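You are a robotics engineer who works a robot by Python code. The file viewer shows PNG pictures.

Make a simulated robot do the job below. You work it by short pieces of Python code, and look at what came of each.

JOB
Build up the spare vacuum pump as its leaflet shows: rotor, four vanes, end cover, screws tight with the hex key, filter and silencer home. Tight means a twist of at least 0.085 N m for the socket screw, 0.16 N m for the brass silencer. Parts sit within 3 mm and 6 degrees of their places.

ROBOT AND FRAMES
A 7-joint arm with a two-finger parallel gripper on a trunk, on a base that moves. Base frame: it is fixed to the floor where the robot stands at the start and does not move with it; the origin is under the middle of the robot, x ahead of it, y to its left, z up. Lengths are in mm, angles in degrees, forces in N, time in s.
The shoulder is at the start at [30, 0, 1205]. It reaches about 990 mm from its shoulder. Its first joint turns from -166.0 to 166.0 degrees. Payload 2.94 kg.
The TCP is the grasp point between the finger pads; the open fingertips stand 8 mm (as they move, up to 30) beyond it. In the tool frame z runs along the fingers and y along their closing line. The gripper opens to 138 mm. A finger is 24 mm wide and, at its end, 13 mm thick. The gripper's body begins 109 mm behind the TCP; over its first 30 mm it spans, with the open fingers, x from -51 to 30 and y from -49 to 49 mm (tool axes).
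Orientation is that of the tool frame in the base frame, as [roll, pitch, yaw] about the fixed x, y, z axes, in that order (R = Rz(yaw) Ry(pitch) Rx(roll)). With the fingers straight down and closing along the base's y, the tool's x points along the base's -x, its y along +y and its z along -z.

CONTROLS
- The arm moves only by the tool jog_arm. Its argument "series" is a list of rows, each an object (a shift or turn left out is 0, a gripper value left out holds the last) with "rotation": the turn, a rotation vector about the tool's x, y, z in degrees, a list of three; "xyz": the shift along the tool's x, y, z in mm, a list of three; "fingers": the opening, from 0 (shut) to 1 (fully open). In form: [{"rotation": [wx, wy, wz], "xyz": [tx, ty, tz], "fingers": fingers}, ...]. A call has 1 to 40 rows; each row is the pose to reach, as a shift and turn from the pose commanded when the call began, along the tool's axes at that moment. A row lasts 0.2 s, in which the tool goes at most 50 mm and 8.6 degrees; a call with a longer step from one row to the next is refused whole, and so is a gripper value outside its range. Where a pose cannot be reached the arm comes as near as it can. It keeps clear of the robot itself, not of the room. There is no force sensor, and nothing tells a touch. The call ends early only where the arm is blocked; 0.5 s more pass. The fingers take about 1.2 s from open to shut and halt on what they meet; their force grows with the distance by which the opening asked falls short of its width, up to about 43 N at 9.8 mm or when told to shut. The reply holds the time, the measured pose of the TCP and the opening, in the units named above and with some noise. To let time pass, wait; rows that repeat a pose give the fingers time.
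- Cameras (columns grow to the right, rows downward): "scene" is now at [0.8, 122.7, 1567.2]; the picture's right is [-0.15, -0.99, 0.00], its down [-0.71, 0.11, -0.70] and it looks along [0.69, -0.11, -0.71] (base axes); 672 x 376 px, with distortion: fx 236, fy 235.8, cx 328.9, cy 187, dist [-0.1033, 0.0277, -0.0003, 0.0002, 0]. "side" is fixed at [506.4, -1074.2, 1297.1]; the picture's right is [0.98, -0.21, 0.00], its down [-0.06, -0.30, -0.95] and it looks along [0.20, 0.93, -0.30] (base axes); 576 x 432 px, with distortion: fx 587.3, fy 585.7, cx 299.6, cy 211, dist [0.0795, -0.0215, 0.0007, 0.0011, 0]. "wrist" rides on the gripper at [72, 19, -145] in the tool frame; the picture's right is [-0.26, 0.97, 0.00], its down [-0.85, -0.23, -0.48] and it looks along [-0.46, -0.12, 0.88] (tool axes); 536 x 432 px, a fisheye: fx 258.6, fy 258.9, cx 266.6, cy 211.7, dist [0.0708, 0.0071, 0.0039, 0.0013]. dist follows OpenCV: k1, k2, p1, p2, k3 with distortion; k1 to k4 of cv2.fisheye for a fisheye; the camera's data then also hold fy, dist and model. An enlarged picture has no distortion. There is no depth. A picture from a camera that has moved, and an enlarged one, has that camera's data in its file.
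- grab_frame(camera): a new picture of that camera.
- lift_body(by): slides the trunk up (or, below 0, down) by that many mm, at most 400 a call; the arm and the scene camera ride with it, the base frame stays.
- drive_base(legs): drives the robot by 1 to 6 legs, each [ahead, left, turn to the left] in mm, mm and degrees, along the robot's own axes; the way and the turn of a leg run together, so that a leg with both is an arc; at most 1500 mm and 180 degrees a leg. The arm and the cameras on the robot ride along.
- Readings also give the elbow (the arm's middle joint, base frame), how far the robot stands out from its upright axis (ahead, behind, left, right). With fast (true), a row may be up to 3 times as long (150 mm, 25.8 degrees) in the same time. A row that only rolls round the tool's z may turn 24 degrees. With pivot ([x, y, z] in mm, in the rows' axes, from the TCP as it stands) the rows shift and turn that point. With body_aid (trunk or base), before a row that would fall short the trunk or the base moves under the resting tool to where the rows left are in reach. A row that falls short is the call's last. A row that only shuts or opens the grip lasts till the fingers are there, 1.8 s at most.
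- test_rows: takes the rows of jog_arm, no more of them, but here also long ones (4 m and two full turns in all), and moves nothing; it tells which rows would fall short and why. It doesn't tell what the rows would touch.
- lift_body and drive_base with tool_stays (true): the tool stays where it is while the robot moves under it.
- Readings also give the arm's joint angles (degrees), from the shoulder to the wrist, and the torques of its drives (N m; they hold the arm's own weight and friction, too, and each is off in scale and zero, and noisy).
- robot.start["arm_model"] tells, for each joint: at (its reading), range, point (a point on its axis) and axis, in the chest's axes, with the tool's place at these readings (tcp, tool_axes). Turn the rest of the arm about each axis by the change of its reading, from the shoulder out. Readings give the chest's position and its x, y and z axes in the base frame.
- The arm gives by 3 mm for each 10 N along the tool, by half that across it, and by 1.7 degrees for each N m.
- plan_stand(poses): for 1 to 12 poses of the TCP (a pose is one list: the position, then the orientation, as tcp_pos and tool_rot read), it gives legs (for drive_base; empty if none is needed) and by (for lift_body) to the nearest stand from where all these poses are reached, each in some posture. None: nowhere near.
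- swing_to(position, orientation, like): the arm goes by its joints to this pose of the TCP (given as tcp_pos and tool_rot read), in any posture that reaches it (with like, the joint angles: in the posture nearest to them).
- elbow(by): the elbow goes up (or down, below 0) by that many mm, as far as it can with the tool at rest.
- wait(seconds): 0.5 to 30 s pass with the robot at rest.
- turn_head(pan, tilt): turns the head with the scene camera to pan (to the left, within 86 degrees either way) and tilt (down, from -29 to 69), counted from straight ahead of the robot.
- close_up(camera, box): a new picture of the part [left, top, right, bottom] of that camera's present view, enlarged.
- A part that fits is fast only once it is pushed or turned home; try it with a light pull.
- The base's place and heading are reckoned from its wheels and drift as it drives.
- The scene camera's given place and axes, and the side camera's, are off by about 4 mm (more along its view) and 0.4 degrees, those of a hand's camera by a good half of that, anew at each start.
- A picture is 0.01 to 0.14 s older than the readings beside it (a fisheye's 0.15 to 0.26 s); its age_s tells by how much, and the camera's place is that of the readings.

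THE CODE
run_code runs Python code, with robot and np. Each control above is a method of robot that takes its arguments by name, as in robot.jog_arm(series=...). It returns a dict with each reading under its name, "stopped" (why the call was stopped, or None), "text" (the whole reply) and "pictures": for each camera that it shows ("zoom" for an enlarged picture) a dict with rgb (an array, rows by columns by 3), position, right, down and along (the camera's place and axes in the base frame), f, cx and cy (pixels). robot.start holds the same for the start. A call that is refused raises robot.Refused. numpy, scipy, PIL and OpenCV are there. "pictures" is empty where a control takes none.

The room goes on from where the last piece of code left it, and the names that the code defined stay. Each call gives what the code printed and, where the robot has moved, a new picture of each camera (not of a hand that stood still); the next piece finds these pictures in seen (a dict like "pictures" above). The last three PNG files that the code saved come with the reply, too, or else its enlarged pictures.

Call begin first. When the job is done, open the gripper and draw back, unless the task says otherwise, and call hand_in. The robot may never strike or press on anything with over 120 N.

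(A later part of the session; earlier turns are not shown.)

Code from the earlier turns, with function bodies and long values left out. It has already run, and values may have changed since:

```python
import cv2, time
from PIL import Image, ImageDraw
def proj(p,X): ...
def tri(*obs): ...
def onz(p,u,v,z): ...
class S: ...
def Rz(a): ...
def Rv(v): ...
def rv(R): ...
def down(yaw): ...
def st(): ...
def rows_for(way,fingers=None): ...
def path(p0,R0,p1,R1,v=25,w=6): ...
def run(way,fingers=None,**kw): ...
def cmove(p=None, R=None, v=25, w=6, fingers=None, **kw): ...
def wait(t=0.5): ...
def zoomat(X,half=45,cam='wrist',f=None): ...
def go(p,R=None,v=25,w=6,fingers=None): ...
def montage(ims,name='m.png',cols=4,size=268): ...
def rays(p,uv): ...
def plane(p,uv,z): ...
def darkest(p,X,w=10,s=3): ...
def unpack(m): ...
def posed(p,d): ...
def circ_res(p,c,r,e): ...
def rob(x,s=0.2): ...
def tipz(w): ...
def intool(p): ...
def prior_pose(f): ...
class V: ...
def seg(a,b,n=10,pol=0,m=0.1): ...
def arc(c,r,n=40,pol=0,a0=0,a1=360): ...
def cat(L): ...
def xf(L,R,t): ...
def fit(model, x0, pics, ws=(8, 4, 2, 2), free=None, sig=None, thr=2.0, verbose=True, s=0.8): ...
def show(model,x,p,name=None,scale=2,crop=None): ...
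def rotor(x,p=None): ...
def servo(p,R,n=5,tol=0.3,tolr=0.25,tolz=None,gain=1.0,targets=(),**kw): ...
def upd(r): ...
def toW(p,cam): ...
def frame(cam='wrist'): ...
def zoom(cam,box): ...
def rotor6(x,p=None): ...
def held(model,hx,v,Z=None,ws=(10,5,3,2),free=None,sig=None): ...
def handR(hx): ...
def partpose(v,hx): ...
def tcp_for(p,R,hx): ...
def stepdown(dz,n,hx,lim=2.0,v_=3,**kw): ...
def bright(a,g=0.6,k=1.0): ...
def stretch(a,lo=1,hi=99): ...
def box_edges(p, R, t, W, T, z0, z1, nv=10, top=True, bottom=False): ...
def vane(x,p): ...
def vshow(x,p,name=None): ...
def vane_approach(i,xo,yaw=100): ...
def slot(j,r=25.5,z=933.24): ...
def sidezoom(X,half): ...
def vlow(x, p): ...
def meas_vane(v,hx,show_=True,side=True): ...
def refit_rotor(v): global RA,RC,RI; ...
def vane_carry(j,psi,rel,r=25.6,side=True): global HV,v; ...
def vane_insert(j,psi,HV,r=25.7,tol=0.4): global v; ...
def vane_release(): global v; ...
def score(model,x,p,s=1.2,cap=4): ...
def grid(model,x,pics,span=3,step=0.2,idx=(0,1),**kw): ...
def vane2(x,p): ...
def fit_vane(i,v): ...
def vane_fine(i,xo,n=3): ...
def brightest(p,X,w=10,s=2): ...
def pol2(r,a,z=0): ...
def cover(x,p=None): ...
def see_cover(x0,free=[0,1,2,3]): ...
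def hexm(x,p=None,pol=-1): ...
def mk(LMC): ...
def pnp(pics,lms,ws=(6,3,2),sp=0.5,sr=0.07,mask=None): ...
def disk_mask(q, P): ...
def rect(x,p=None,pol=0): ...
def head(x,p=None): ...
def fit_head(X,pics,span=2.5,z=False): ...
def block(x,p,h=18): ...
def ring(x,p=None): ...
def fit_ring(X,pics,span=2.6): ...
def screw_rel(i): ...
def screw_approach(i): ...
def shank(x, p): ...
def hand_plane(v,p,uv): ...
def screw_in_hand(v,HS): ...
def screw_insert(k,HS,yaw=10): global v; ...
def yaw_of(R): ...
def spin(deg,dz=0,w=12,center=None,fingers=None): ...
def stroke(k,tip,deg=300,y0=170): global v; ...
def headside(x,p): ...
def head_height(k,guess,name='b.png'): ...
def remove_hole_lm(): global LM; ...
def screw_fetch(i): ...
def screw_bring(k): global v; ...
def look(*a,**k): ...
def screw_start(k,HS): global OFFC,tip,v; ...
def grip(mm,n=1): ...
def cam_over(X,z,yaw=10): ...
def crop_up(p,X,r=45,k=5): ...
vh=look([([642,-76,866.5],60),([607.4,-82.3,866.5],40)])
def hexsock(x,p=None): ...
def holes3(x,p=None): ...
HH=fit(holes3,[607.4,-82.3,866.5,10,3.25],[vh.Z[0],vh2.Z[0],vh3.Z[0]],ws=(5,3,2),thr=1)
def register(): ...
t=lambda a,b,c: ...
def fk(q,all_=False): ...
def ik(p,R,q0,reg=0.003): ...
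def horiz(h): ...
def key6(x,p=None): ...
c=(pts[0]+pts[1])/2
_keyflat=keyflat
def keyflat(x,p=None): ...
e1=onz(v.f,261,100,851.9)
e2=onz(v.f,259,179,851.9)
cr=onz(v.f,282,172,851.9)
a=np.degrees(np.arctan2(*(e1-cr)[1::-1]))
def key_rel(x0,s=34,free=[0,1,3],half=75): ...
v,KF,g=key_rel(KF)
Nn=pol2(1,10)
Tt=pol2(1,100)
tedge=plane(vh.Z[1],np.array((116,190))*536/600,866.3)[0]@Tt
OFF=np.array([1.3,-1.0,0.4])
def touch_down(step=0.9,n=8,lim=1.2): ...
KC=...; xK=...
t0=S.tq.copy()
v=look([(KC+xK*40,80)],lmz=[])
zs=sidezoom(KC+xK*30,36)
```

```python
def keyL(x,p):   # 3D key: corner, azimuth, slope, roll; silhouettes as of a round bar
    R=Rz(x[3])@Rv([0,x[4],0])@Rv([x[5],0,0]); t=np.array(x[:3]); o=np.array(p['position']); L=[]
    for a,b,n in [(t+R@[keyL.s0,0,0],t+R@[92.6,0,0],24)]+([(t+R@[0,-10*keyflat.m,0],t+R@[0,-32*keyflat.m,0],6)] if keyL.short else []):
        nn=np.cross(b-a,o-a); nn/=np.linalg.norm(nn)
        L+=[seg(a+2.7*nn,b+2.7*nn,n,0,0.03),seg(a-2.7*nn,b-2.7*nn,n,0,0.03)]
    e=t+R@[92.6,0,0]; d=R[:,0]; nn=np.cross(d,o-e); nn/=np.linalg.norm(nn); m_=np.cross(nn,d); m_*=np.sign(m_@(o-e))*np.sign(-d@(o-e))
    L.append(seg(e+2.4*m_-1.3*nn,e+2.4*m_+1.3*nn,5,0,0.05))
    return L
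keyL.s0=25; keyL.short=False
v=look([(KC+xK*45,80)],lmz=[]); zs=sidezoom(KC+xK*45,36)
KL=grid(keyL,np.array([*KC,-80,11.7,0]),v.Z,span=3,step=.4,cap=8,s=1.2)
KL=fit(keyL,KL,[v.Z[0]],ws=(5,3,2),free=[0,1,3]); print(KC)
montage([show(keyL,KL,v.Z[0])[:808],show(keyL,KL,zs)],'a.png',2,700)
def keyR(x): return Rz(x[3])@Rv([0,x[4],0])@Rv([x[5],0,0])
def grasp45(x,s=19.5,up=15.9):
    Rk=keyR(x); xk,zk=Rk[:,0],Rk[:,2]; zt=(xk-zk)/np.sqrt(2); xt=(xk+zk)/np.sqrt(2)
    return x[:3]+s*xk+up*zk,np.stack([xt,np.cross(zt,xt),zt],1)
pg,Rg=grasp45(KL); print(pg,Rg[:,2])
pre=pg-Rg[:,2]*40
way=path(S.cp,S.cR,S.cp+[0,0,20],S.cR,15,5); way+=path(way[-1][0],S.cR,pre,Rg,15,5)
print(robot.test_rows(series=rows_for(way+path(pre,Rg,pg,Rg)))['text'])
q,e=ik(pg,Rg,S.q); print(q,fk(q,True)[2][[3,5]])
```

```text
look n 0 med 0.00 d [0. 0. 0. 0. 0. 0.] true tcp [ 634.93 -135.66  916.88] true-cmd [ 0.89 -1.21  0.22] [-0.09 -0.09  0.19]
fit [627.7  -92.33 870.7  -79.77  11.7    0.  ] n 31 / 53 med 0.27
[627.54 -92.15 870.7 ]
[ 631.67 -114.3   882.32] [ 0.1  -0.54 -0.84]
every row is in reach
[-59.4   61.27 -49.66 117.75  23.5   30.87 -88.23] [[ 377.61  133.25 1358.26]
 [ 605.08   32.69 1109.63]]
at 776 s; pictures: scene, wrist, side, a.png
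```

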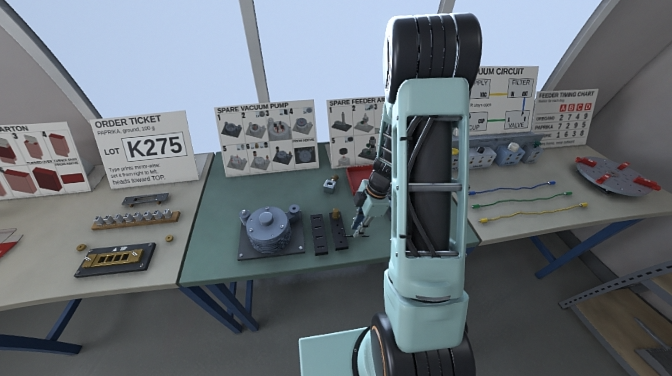

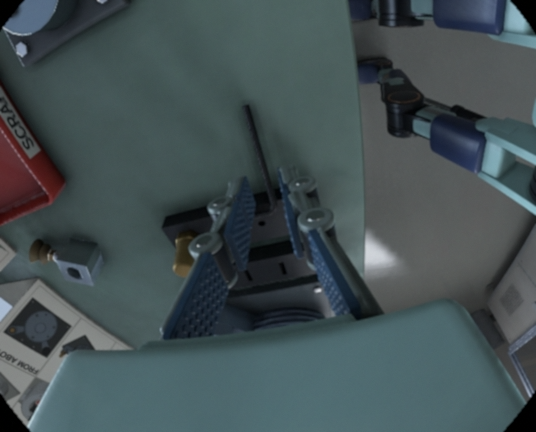

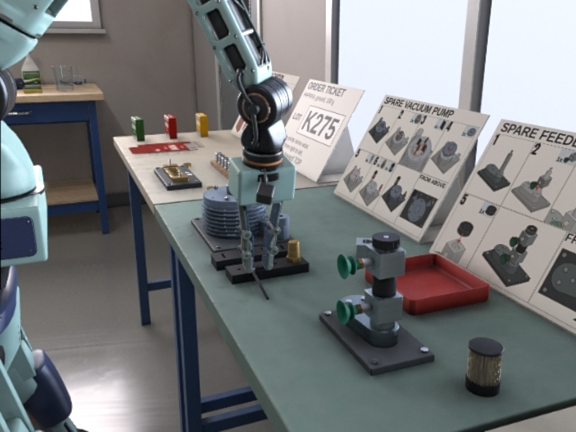

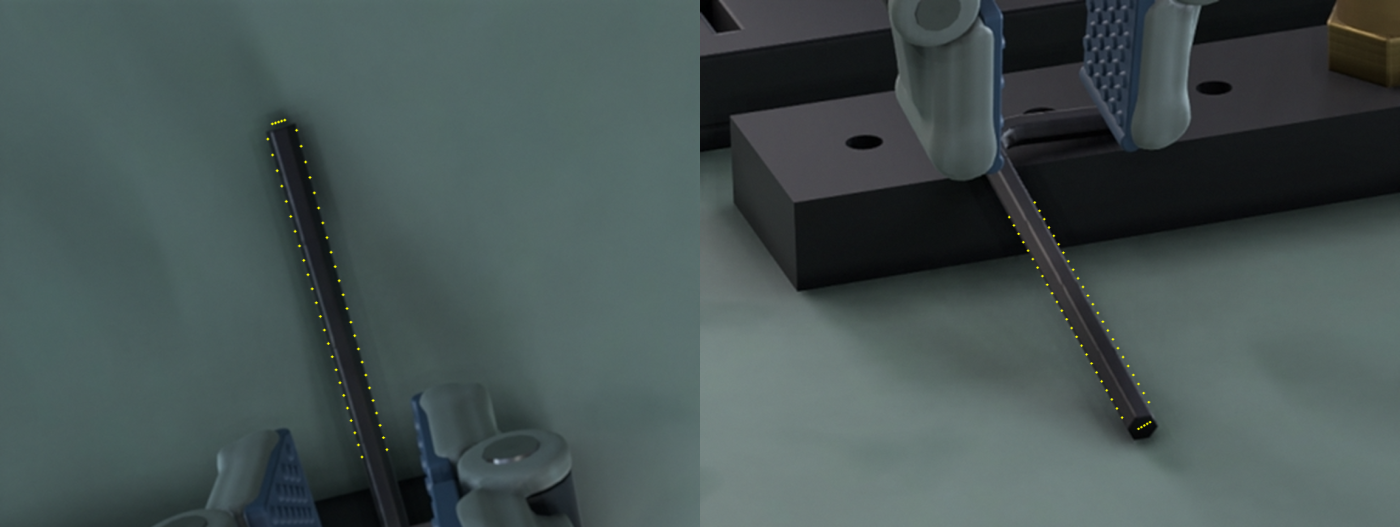

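```python
OFF=np.array([0.8,-1.3,0.4])
run(way); cmove(pre-OFF); grip(16)
def keyL_rel(half=70):
    v=look([(KL[:3]+keyR(KL)[:,0]*65,half)],lmz=[],quiet=True); keyL.s0=45
    x=grid(keyL,KL,v.Z,span=3,step=.4,cap=8,s=1.2); x=fit(keyL,x,v.Z,ws=(4,2),free=[0,1],verbose=False)
    p,R=grasp45(x); e=p-v.p; print('key',x[:3],'err (tool)',v.R.T@e,'true-cmd',v.p-S.cp,rv(R@v.R.T)); return v,x,e
v,x,e=keyL_rel()
cmove(pg-OFF-Rg[:,2]*10+Rg[:,1]*(0.5*(e@Rg[:,1])),v=6); v,x,e=keyL_rel()
cmove(S.cp+0.8*e,v=3); v,x,e=keyL_rel()
if abs(e@Rg[:,1])>0.6 or np.linalg.norm(e)>2: cmove(S.cp+0.7*e,v=3); v,x,e=keyL_rel()
zs=sidezoom(KC+xK*30,36); montage([show(keyL,x,v.Z[0])[132:940],cv2.resize(bright(zs['rgb'],.8),None,fx=2,fy=2)],'a.png',2,700); st()
```

```text
key [628.63 -92.16 870.7 ] err (tool) [-0.42 -0.26 39.26] true-cmd [ 1.47 -1.89 -0.03] [0.04 0.25 0.04]
key [628.72 -91.43 870.7 ] err (tool) [ 0.2   0.15 10.39] true-cmd [ 1.69 -0.04  0.63] [-0.1   0.14  0.  ]
key [628.86 -91.18 870.7 ] err (tool) [-0.13  0.31  2.89] true-cmd [2.04 0.56 1.4 ] [-0.05  0.26  0.01]
key [627.88 -92.15 870.7 ] err (tool) [0.2  0.31 0.34] true-cmd [ 1.3  -0.45  0.83] [-0.04  0.2   0.03]
p [ 631.48 -113.32  883.1 ] tilt/yaw [-29.05  24.05  97.  ] g 16.1 q [-54.1  56.4 -42.7 117.7   8.   29.  -74.8] | p-cmd [ 0.7  -0.07  1.44] rot-cmd [ 0.13 -0.15 -0.05] stopped None
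at 785 s; pictures: scene, wrist, side, a.png
```

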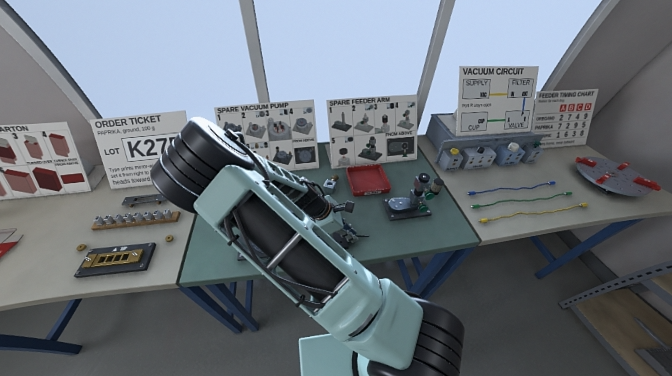

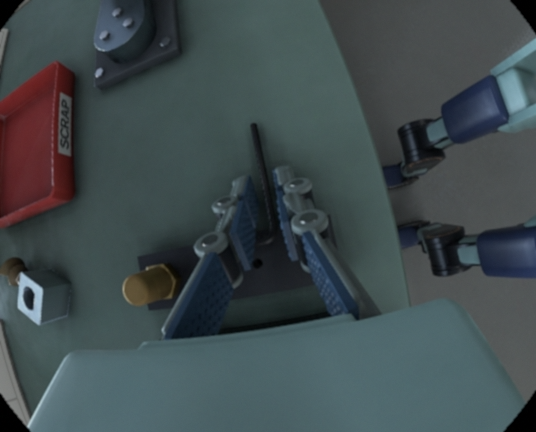

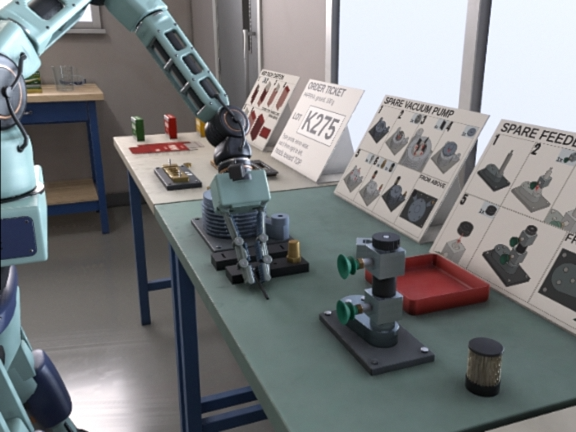

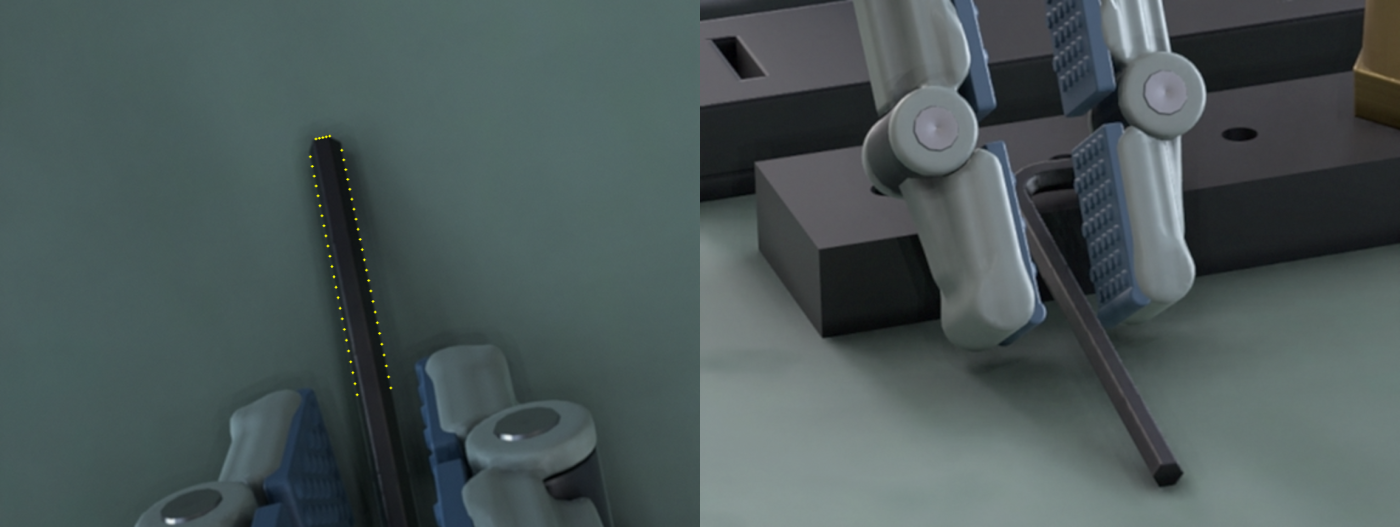

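```python
grip(10); grip(0); print('g',S.g)
cmove(S.cp+[0,0,6],v=2); cmove(S.cp+[0,-8,16],v=5); wait(2); print(S.g)
v=look([(S.p+S.R@[30,0,55],70)],lmz=[]); zs=sidezoom(S.p+S.R@[0,0,30],40)
# key in the tool frame: long arm's line
s2=np.sqrt(.5); KD=np.array([s2,0,s2]); KUP=np.array([s2,0,-s2]); KCT=-19.5*KD-15.9*KUP; TIPT=KCT+92.6*KD; print(TIPT)
def keyT(x,p):  # tip position and two lean angles, in any frame; keyT.d: nominal direction
    d=Rv(x[3:6])@keyT.d; e=np.array(x[:3]); o=np.array(p['position']); nn=np.cross(d,o-e); nn/=np.linalg.norm(nn); a=e-d*keyT.len; b=e-d*2.5
    m_=np.cross(nn,d); m_*=np.sign(m_@(o-e))*np.sign(-d@(o-e))
    return [seg(a+2.7*nn,b+2.7*nn,24,0,0.0),seg(a-2.7*nn,b-2.7*nn,24,0,0.0),seg(e+2.4*m_-1.2*nn,e+2.4*m_+1.2*nn,8,0,0.05)]
keyT.d=KD; keyT.len=36
pt=intool(v.Z[0]); xt=fit(keyT,[*TIPT,0,0,0],[pt],ws=(6,3,2),free=[0,1,3],sig=[1,1,1])
montage([show(keyT,xt,pt)[132:940],cv2.resize(bright(zs['rgb'],.8),None,fx=2,fy=2)],'a.png',2,700)
```

```text
g 5.9
5.9
look n 0 med 0.00 d [0. 0. 0. 0. 0. 0.] true tcp [ 631.89 -122.    904.29] true-cmd [ 1.1  -0.75  0.62] [ 0.05 -0.11 -0.09]
[40.45  0.   62.93]
fit [40.62 -0.04 62.93  0.09  0.    0.  ] n 56 / 56 med 0.56
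at 791 s; pictures: scene, wrist, side, a.png
```

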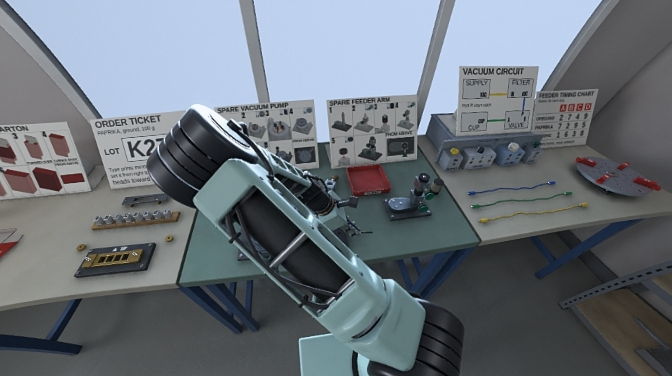

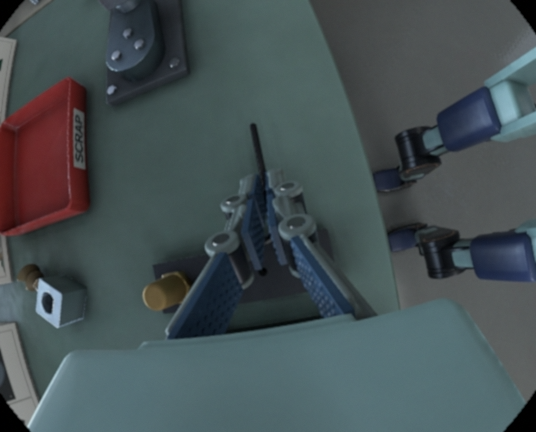

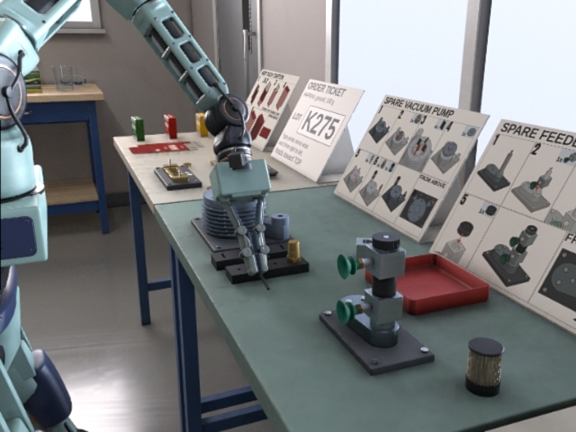

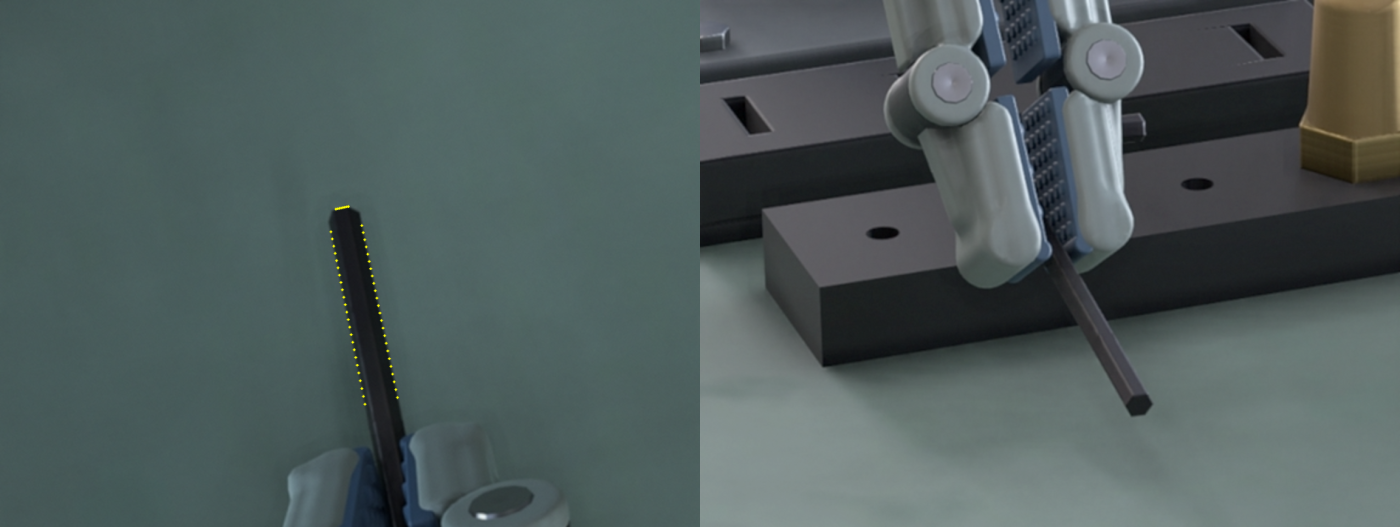

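```python
def stand_R(h): zt=pol2(s2,h,-s2); xt=pol2(-s2,h,-s2); return np.stack([xt,np.cross(zt,xt),zt],1)
HOLE=np.array([642.3,-76.35,866.3]); RS=stand_R(-40); TIPT=np.array([40.6,0,62.95])
def check_key():
    z=intool(zoom('wrist',BOXK)); x=fit(keyT,[*TIPT,0,0,0],[z],ws=(6,3,2),free=[0,1,3],sig=[1,1,1],verbose=False); print('g',S.g,'tip in tool',x[:4],'q',S.q); return S.g>4
u,w=proj(intool(v.f),TIPT-KD*15)[0]; BOXK=[u-45,w-45,u+45,w+45]
ok=cmove([650,-145,965],down(100),v=12,w=4) and check_key()
ok=ok and cmove([650,-145,965],down(30),v=12,w=5) and check_key()
ok=ok and cmove([650,-145,965],down(-40),v=12,w=5) and check_key()
pS=HOLE+[0,0,30]-RS@TIPT
if ok: print(robot.test_rows(series=rows_for(path(S.cp,S.cR,pS,RS,12,4)))['text'],pS)
```

```text
g 5.9 tip in tool [40.61  0.07 62.95  0.05] q [ -12.5   28.5  -23.7  119.9   19.2   35.3 -114.4]
g 5.9 tip in tool [40.62  0.   62.95  0.23] q [-26.2  32.9 -40.8 120.   34.5  39.1 -57.6]
g 5.9 tip in tool [40.64 -0.01 62.95  0.17] q [-37.1  40.  -55.1 120.1  48.1  45.3   1.4]
every row is in reach [630.19 -66.19 969.52]
at 800 s; pictures: scene, wrist, side, 2095_zoom.png, 2097_zoom.png, 2099_zoom.png
```

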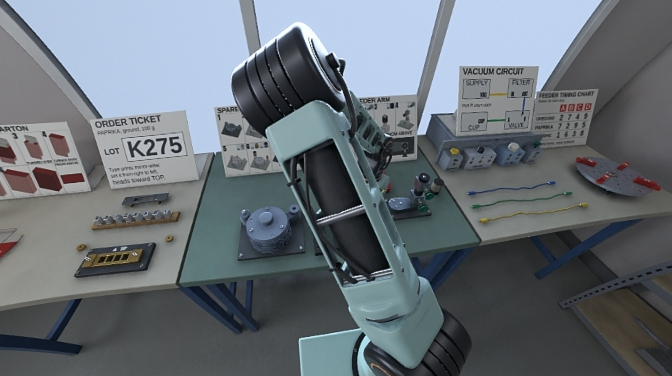

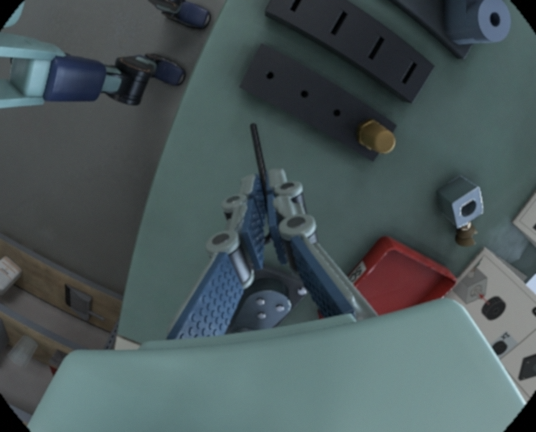

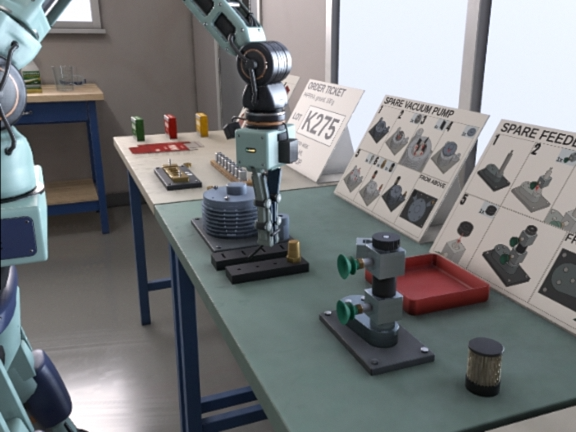

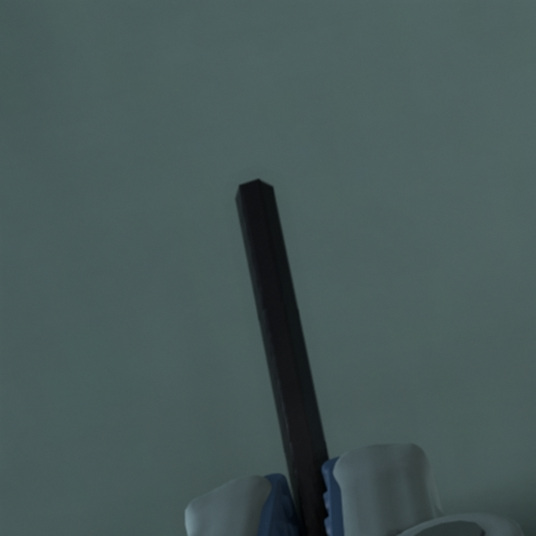

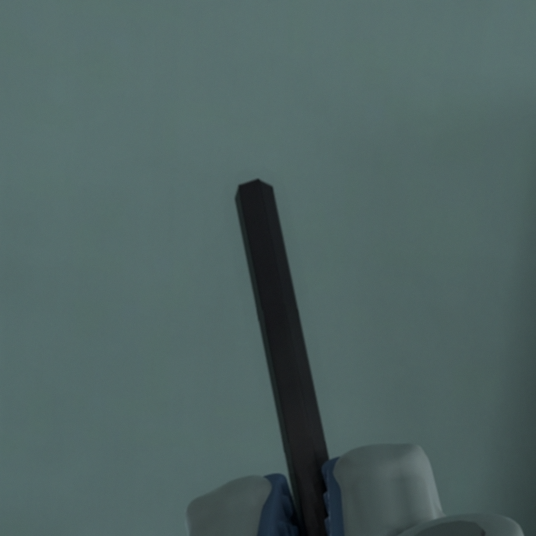

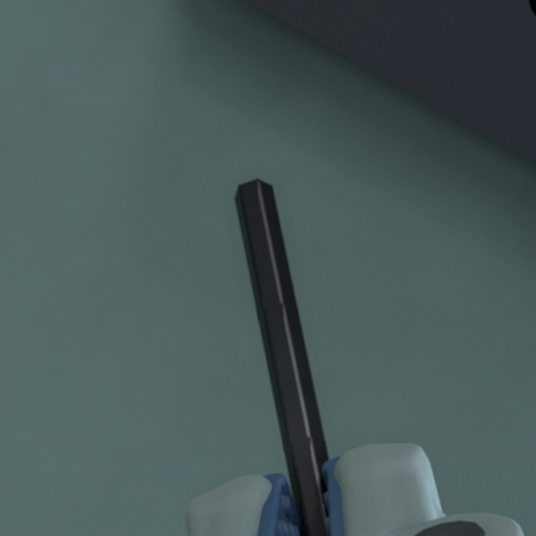

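```python
ok=cmove(pS-OFF,RS,v=12,w=4) and check_key(); st()
HOL=holes3([607.45,-82.5,866.3,10.03,3.48])
def stand_view(show_=True):
    v=look([(HOLE+[0,0,15],60)],lmz=[(HOLE,70)],lms=HOL,quiet=True)
    t=v.p+v.R@TIPT; zs=sidezoom(HOLE+[0,0,28],26)
    return v,t,zs
v,t,zs=stand_view(); print(t,v.p-S.cp,v.n,v.med)
keyT.d=v.R@KD; x=np.array([*t,0,0,0])
def both(x,p): return keyT(x,p)+HOL
montage([show(both,x,dict(v.Z[0],rgb=stretch(v.Z[0]['rgb'])))[132:940],show(both,x,dict(zs,rgb=stretch(zs['rgb'])))],'a.png',2,750); keyT.d=KD
```

```text
g 5.9 tip in tool [40.67 -0.06 62.95  0.22] q [-91.7  65.9 -69.4 135.2  54.9  16.7  38.5]
p [631.4  -63.42 969.7 ] tilt/yaw [-15.73 -43.09 -37.62] g 5.9 q [-91.7  65.9 -69.4 135.2  54.9  16.7  38.5] | p-cmd [2.01 1.47 0.58] rot-cmd [-0.11  0.09  0.23] stopped None
[643.64 -75.76 896.59] [ 2.26 -0.54  0.69] 60 0.2680788619714754
at 804 s; pictures: scene, wrist, side, a.png
```

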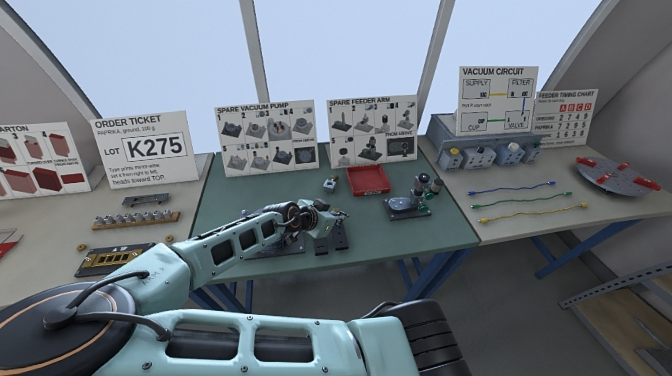

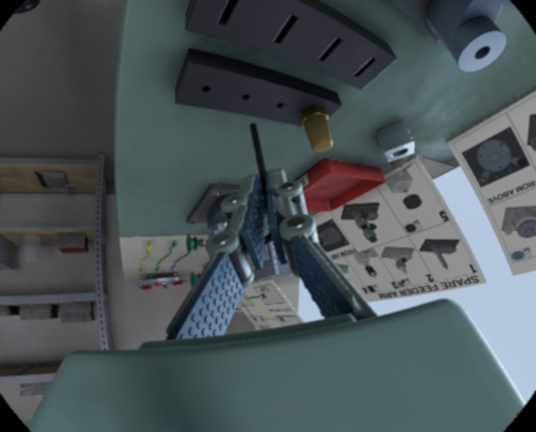

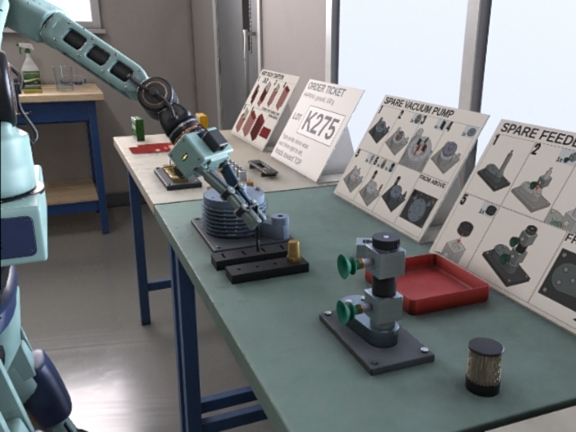

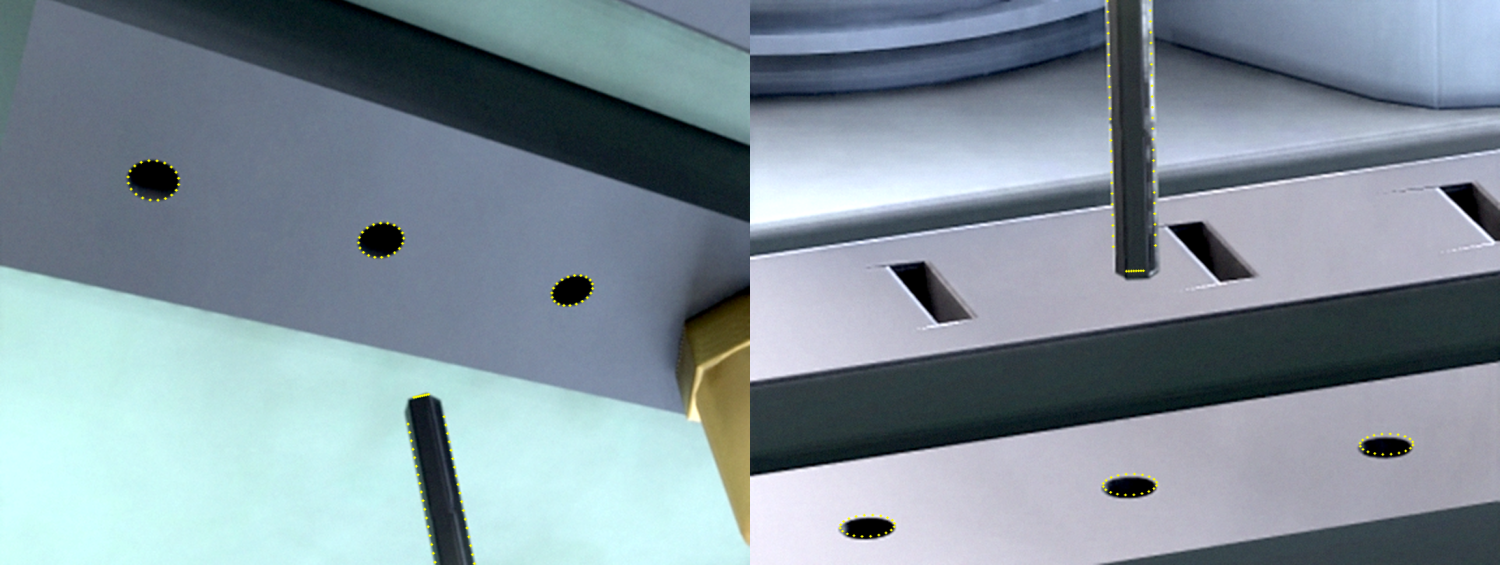

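```python
def tip2(v,tipt,dirt,side_lms,half=18,name=None,wl=36):
    t=v.p+v.R@tipt; zs=sidezoom(t+[0,0,8],half)
    if side_lms:
        d,n,med=pnp([zs],side_lms,ws=(2,1),sp=1.0,sr=0.01); zs=posed(zs,d)
    keyT.d=v.R@dirt; keyT.len=wl
    x=fit(keyT,[*t,0,0,0],[v.Z[0],zs],ws=(4,3,2),free=[0,1,2,3,4],sig=[1,1,1,1,1],thr=0.7,verbose=False)
    if name:
        b=lambda x,p: keyT(x,p)+(side_lms or [])
        montage([show(b,x,dict(v.Z[0],rgb=stretch(v.Z[0]['rgb'])))[132:940],show(b,x,dict(zs,rgb=stretch(zs['rgb'])))],name,2,750)
    keyT.d=KD; return x
def stand_meas(name=None):
    v=look([(HOLE+[0,0,10],45)],lmz=[(HOLE,70)],lms=HOL,quiet=True); x=tip2(v,TIPT,KD,HOL,24,name,wl=26)
    print('tip-hole',x[:3]-HOLE,'lean',x[3:5],'| by wrist only',v.p+v.R@TIPT-HOLE,'true-cmd',v.p-S.cp); return v,x
v,x=stand_meas()
cmove(S.cp+(HOLE+[0,0,4]-x[:3])*[.7,.7,1],v=6)
for i in range(5):
    v,x=stand_meas('a.png'); e=HOLE+[0,0,2.5]-x[:3]
    if np.linalg.norm(e[:2])<0.45 or i==4: break
    cmove(S.cp+0.65*e)
```

```text
tip-hole [ 1.59  0.02 29.74] lean [-0.8  -0.18] | by wrist only [ 1.28  0.56 30.28] true-cmd [ 2.22 -0.56  0.68]
tip-hole [ 0.38 -0.41  3.76] lean [-1.85 -1.14] | by wrist only [-0.21  0.43  4.45] true-cmd [ 1.96 -0.73  0.61]
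tip-hole [-0.7  -0.22  2.45] lean [-0.88 -0.68] | by wrist only [-1.12  0.27  3.27] true-cmd [ 1.16 -1.06  0.21]
tip-hole [ 0.31 -0.13  3.86] lean [-0.98 -0.73] | by wrist only [-0.1   0.34  4.28] true-cmd [ 1.74 -1.15  1.2 ]
at 808 s; pictures: scene, wrist, side, a.png
```

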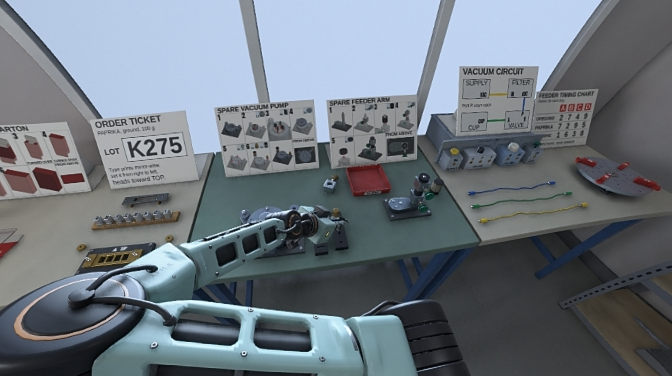

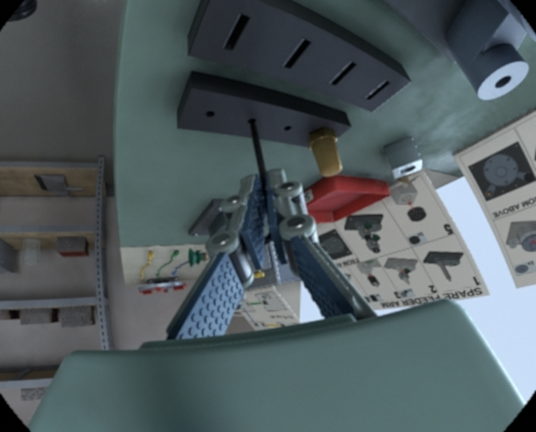

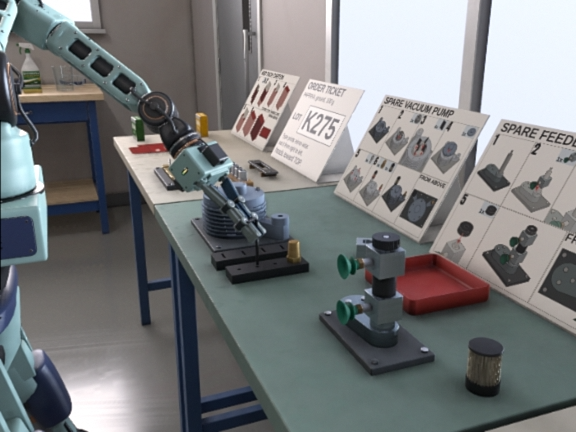

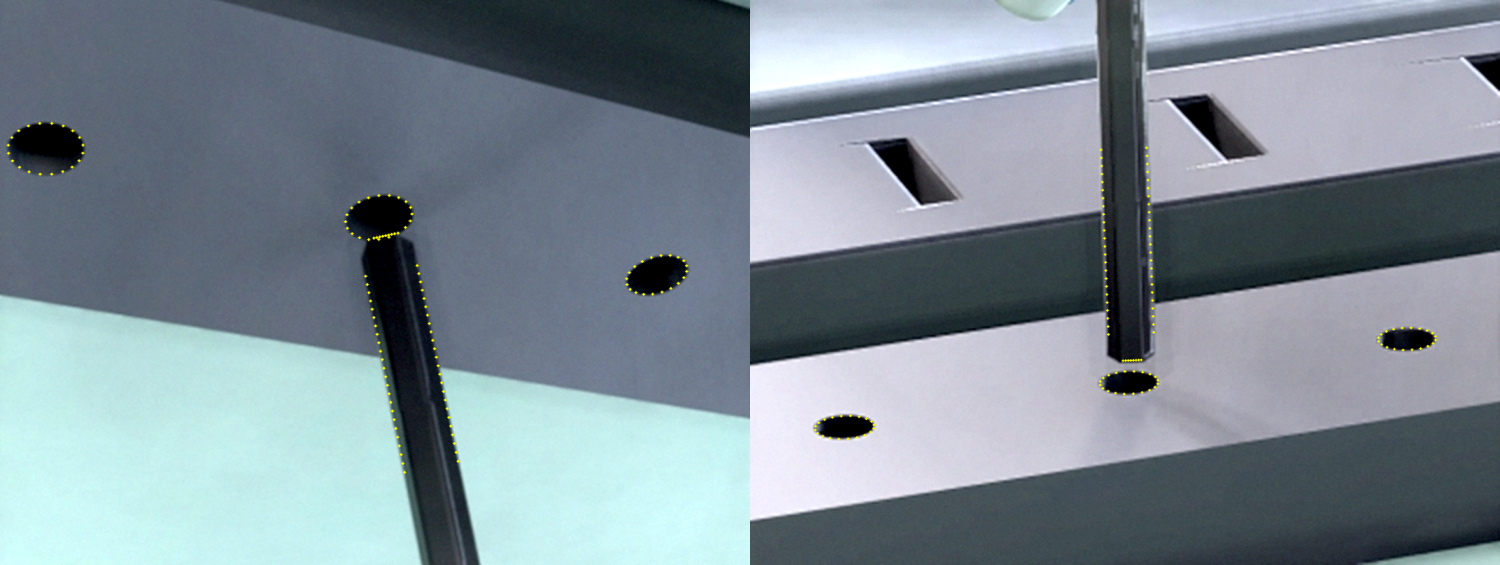

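```python
def stand_down(steps,zoff=0.6,lim=1.7):
    t0=S.tq.copy()
    for dz in steps:
        cmove(S.cp+[0,0,-dz],v=2); v=look(lmz=[(HOLE,70)],lms=[HOL[0],HOL[2]],quiet=True); t=v.p+v.R@TIPT-HOLE; lag=v.p[2]-S.cp[2]-zoff
        print('tip',t,'lag %.2f'%lag,'dev',(v.p-S.cp)[:2],'dtq',(S.tq-t0)[:6],'g',S.g)
        if lag>lim: break
    return t,lag
t,lag=stand_down([2,1.5,1.5,1.5,1.5])
Image.fromarray(cv2.resize(stretch(sidezoom(HOLE+[0,0,25],28)['rgb']),None,fx=1.5,fy=1.5)).save('b.png')
```

```text
tip [-0.14  0.28  2.12] lag 0.45 dev [ 1.85 -1.16] dtq [-0.05 -0.45 -0.08  0.17 -0.01  0.02] g 5.9
tip [-0.08  0.32  1.08] lag 0.91 dev [ 1.82 -1.16] dtq [-0.13 -0.55 -0.18  0.1  -0.01  0.02] g 5.9
tip [-0.02  0.25 -0.98] lag 0.36 dev [ 1.81 -1.4 ] dtq [ 0.08 -0.45 -0.06  0.27  0.01  0.03] g 5.9
tip [-0.11  0.27 -2.64] lag 0.18 dev [ 1.77 -1.19] dtq [-0.07 -0.76  0.09  0.33  0.    0.05] g 5.9
tip [-1.12  0.21 -3.69] lag 0.65 dev [ 0.74 -1.33] dtq [ 0.06 -0.55  0.06  0.26  0.    0.02] g 5.9
at 813 s; pictures: scene, wrist, side, b.png
```

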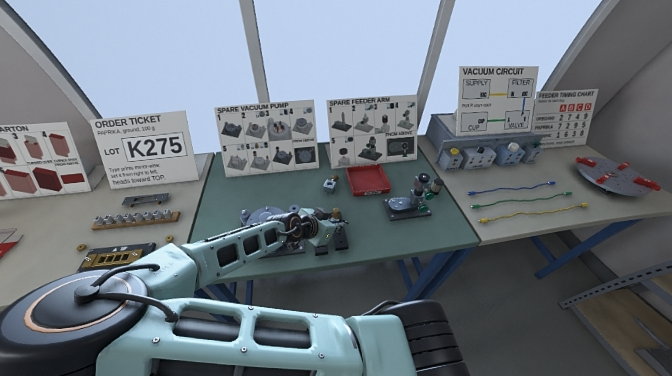

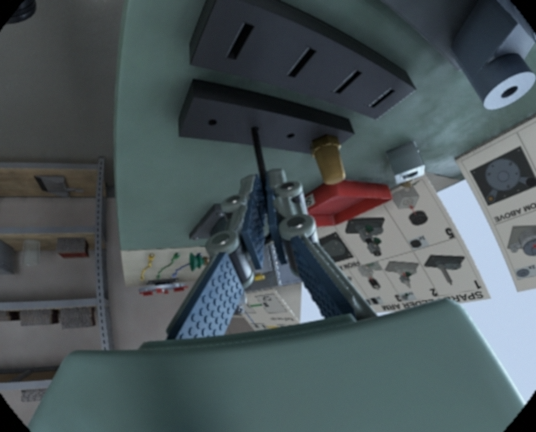

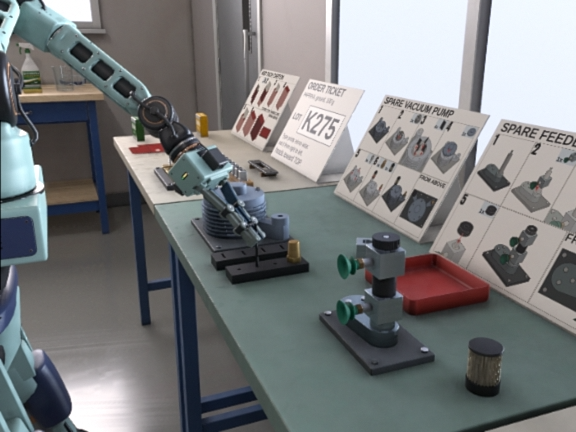

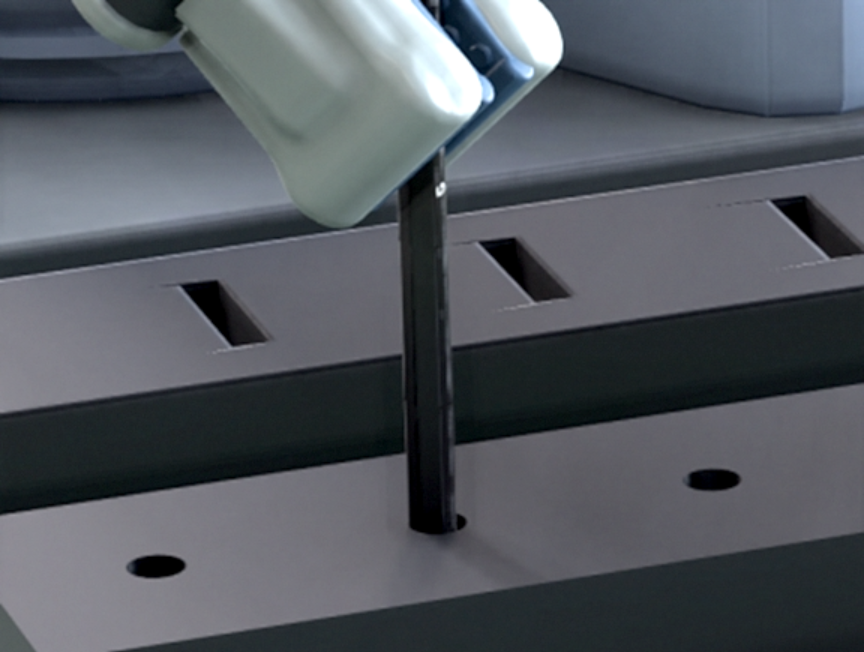

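```python
cmove(S.cp+[0.4,0,-5],v=2)
t,lag=stand_down([3,2,1.5,1.2,1.2,1.2,1.2],lim=1.6)
if t[2]<-13:
    cmove(S.cp+[0,0,max(0,lag-0.6)]); grip(14); wait(0.5); grip(36); wait(1)
    cmove(S.cp-S.cR[:,2]*55,v=6); wait(1)
Image.fromarray(cv2.resize(stretch(sidezoom(HOLE+[0,0,42],42)['rgb']),None,fx=1.5,fy=1.5)).save('b.png')
```

```text
tip [ -1.05   1.04 -13.  ] lag -0.67 dev [ 0.41 -0.46] dtq [-0.49 -0.05 -0.05  0.02 -0.05  0.02] g 5.9
tip [ -1.11   1.   -15.11] lag -0.78 dev [ 0.35 -0.52] dtq [-0.44 -0.13 -0.15  0.16 -0.05 -0.02] g 5.9
tip [ -0.98  -0.05 -16.29] lag -0.46 dev [ 0.43 -1.64] dtq [-0.45  0.68 -0.19  0.03 -0.07  0.04] g 5.9
tip [ -1.    -0.02 -17.34] lag -0.30 dev [ 0.44 -1.63] dtq [-0.59  0.01 -0.01  0.22 -0.04 -0.07] g 5.9
tip [ -0.82  -0.42 -17.67] lag 0.56 dev [ 0.5  -2.15] dtq [-0.26  1.51  0.91  1.09 -0.07  0.64] g 5.9
tip [ -0.89  -0.39 -17.65] lag 1.72 dev [ 0.21 -1.9 ] dtq [-0.35  0.9   2.15  0.43  0.05  1.22] g 5.9
at 827 s; pictures: scene, wrist, side, b.png
```

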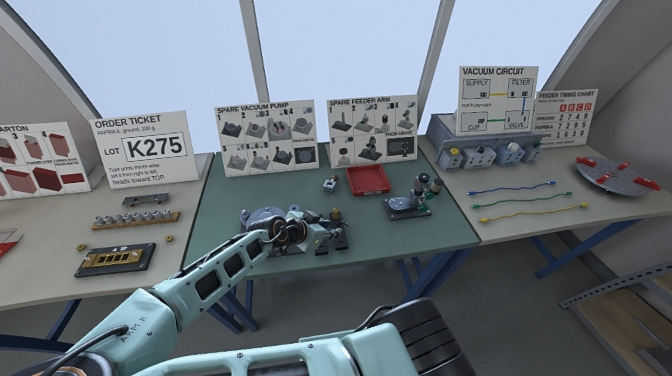

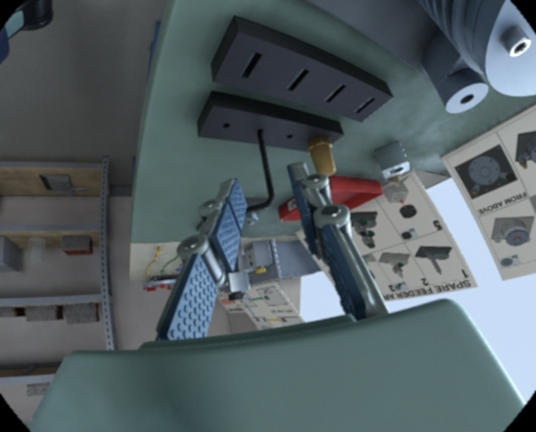

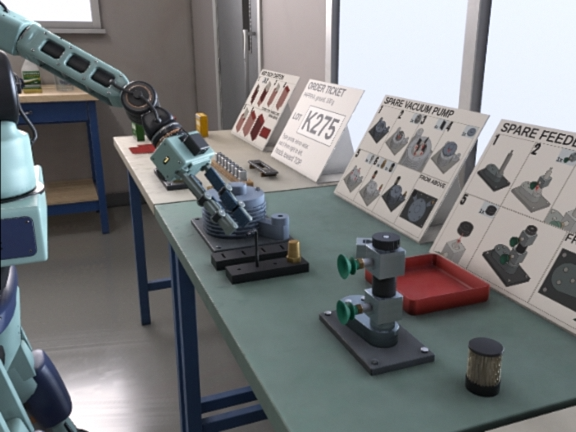

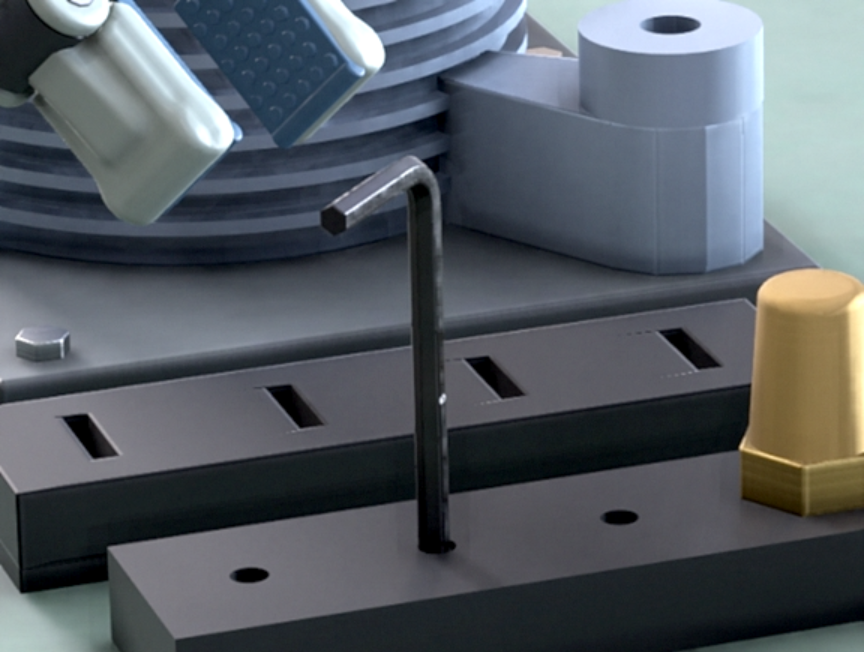

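```python
def keyU(x,p):  # corner xyz, short arm's azimuth, lean about x, y; long arm hangs down
    R=Rv([x[4],x[5],0])@Rz(x[3]); t=np.array(x[:3]); o=np.array(p['position']); L=[]
    for a,b,n in [(t+R@[0,0,-keyU.l0],t+R@[0,0,-keyU.l1],24),(t+R@[keyU.s0,0,0],t+R@[31,0,0],12)]:
        nn=np.cross(b-a,o-a); nn/=np.linalg.norm(nn)
        L+=[seg(a+2.7*nn,b+2.7*nn,n,0,0.0),seg(a-2.7*nn,b-2.7*nn,n,0,0.0)]
    return L
keyU.l0=11; keyU.l1=70; keyU.s0=10
v1=look([(HOLE+[0,0,45],75)],lmz=[(HOLE,70)],lms=[HOL[0],HOL[2]]); zs=sidezoom(HOLE+[0,0,42],36)
d,n,med=pnp([zs],[HOL[0],HOL[2]],ws=(2,1),sp=1.0,sr=0.01); zs=posed(zs,d)
k=1.5; zs0=sidezoom(HOLE+[0,0,42],42)
ce=tri((zs0,424/k,163/k),(v1.f,272,206)); print(ce)
x0=np.array([*ce[0],-122,0,0]); dv=ce[0]-(HOLE-[0,0,9]); x0[4]=-np.degrees(dv[1]/dv[2]); x0[5]=np.degrees(dv[0]/dv[2])
KU=fit(keyU,x0,[v1.Z[0],zs],ws=(10,6,3,2),thr=0.8)
montage([show(keyU,KU,dict(v1.Z[0],rgb=stretch(v1.Z[0]['rgb'])))[132:940],show(keyU,KU,dict(zs,rgb=stretch(zs['rgb'])))],'a.png',2,750)
cmove(S.cp+[0,0,50],v=15); cmove([635,-85,1040],down(-20),v=15,w=5); st(); print(S.r['elbow'])
upd(robot.elbow(by=150)); st(); print(S.r['elbow'])
```

```text
look n 40 med 0.31 d [ 0.19 -0.74 -0.79 -0.03  0.16  0.02] true tcp [598.82 -40.9  959.98] true-cmd [-0.28 -1.4   0.48] [-0.19  0.12  0.22]
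(array([641.53, -80.78, 941.75]), array([0.84, 0.84]))
fit [ 641.36  -78.1   940.04 -117.7     0.83   -0.22] n 119 / 144 med 0.65
p [ 635.95  -85.33 1043.  ] tilt/yaw [  0.31   0.05 -20.03] g 36.0 q [-54.9  33.  -67.1 119.   38.8  53.9  -3.5] | p-cmd [ 0.95 -0.33  3.  ] rot-cmd [ 0.32 -0.01 -0.03] stopped None
[354.4, 12.2, 1498.1]
p [ 635.65  -86.63 1041.1 ] tilt/yaw [  0.23   0.16 -20.13] g 35.7 q [-30.2  19.4 -34.  119.2  15.3  45.6  17.2] | p-cmd [ 0.65 -1.63  1.1 ] rot-cmd [ 0.26  0.12 -0.13] stopped None
[361.1, -81.7, 1534.0]
at 832 s; pictures: scene, wrist, side, a.png
```

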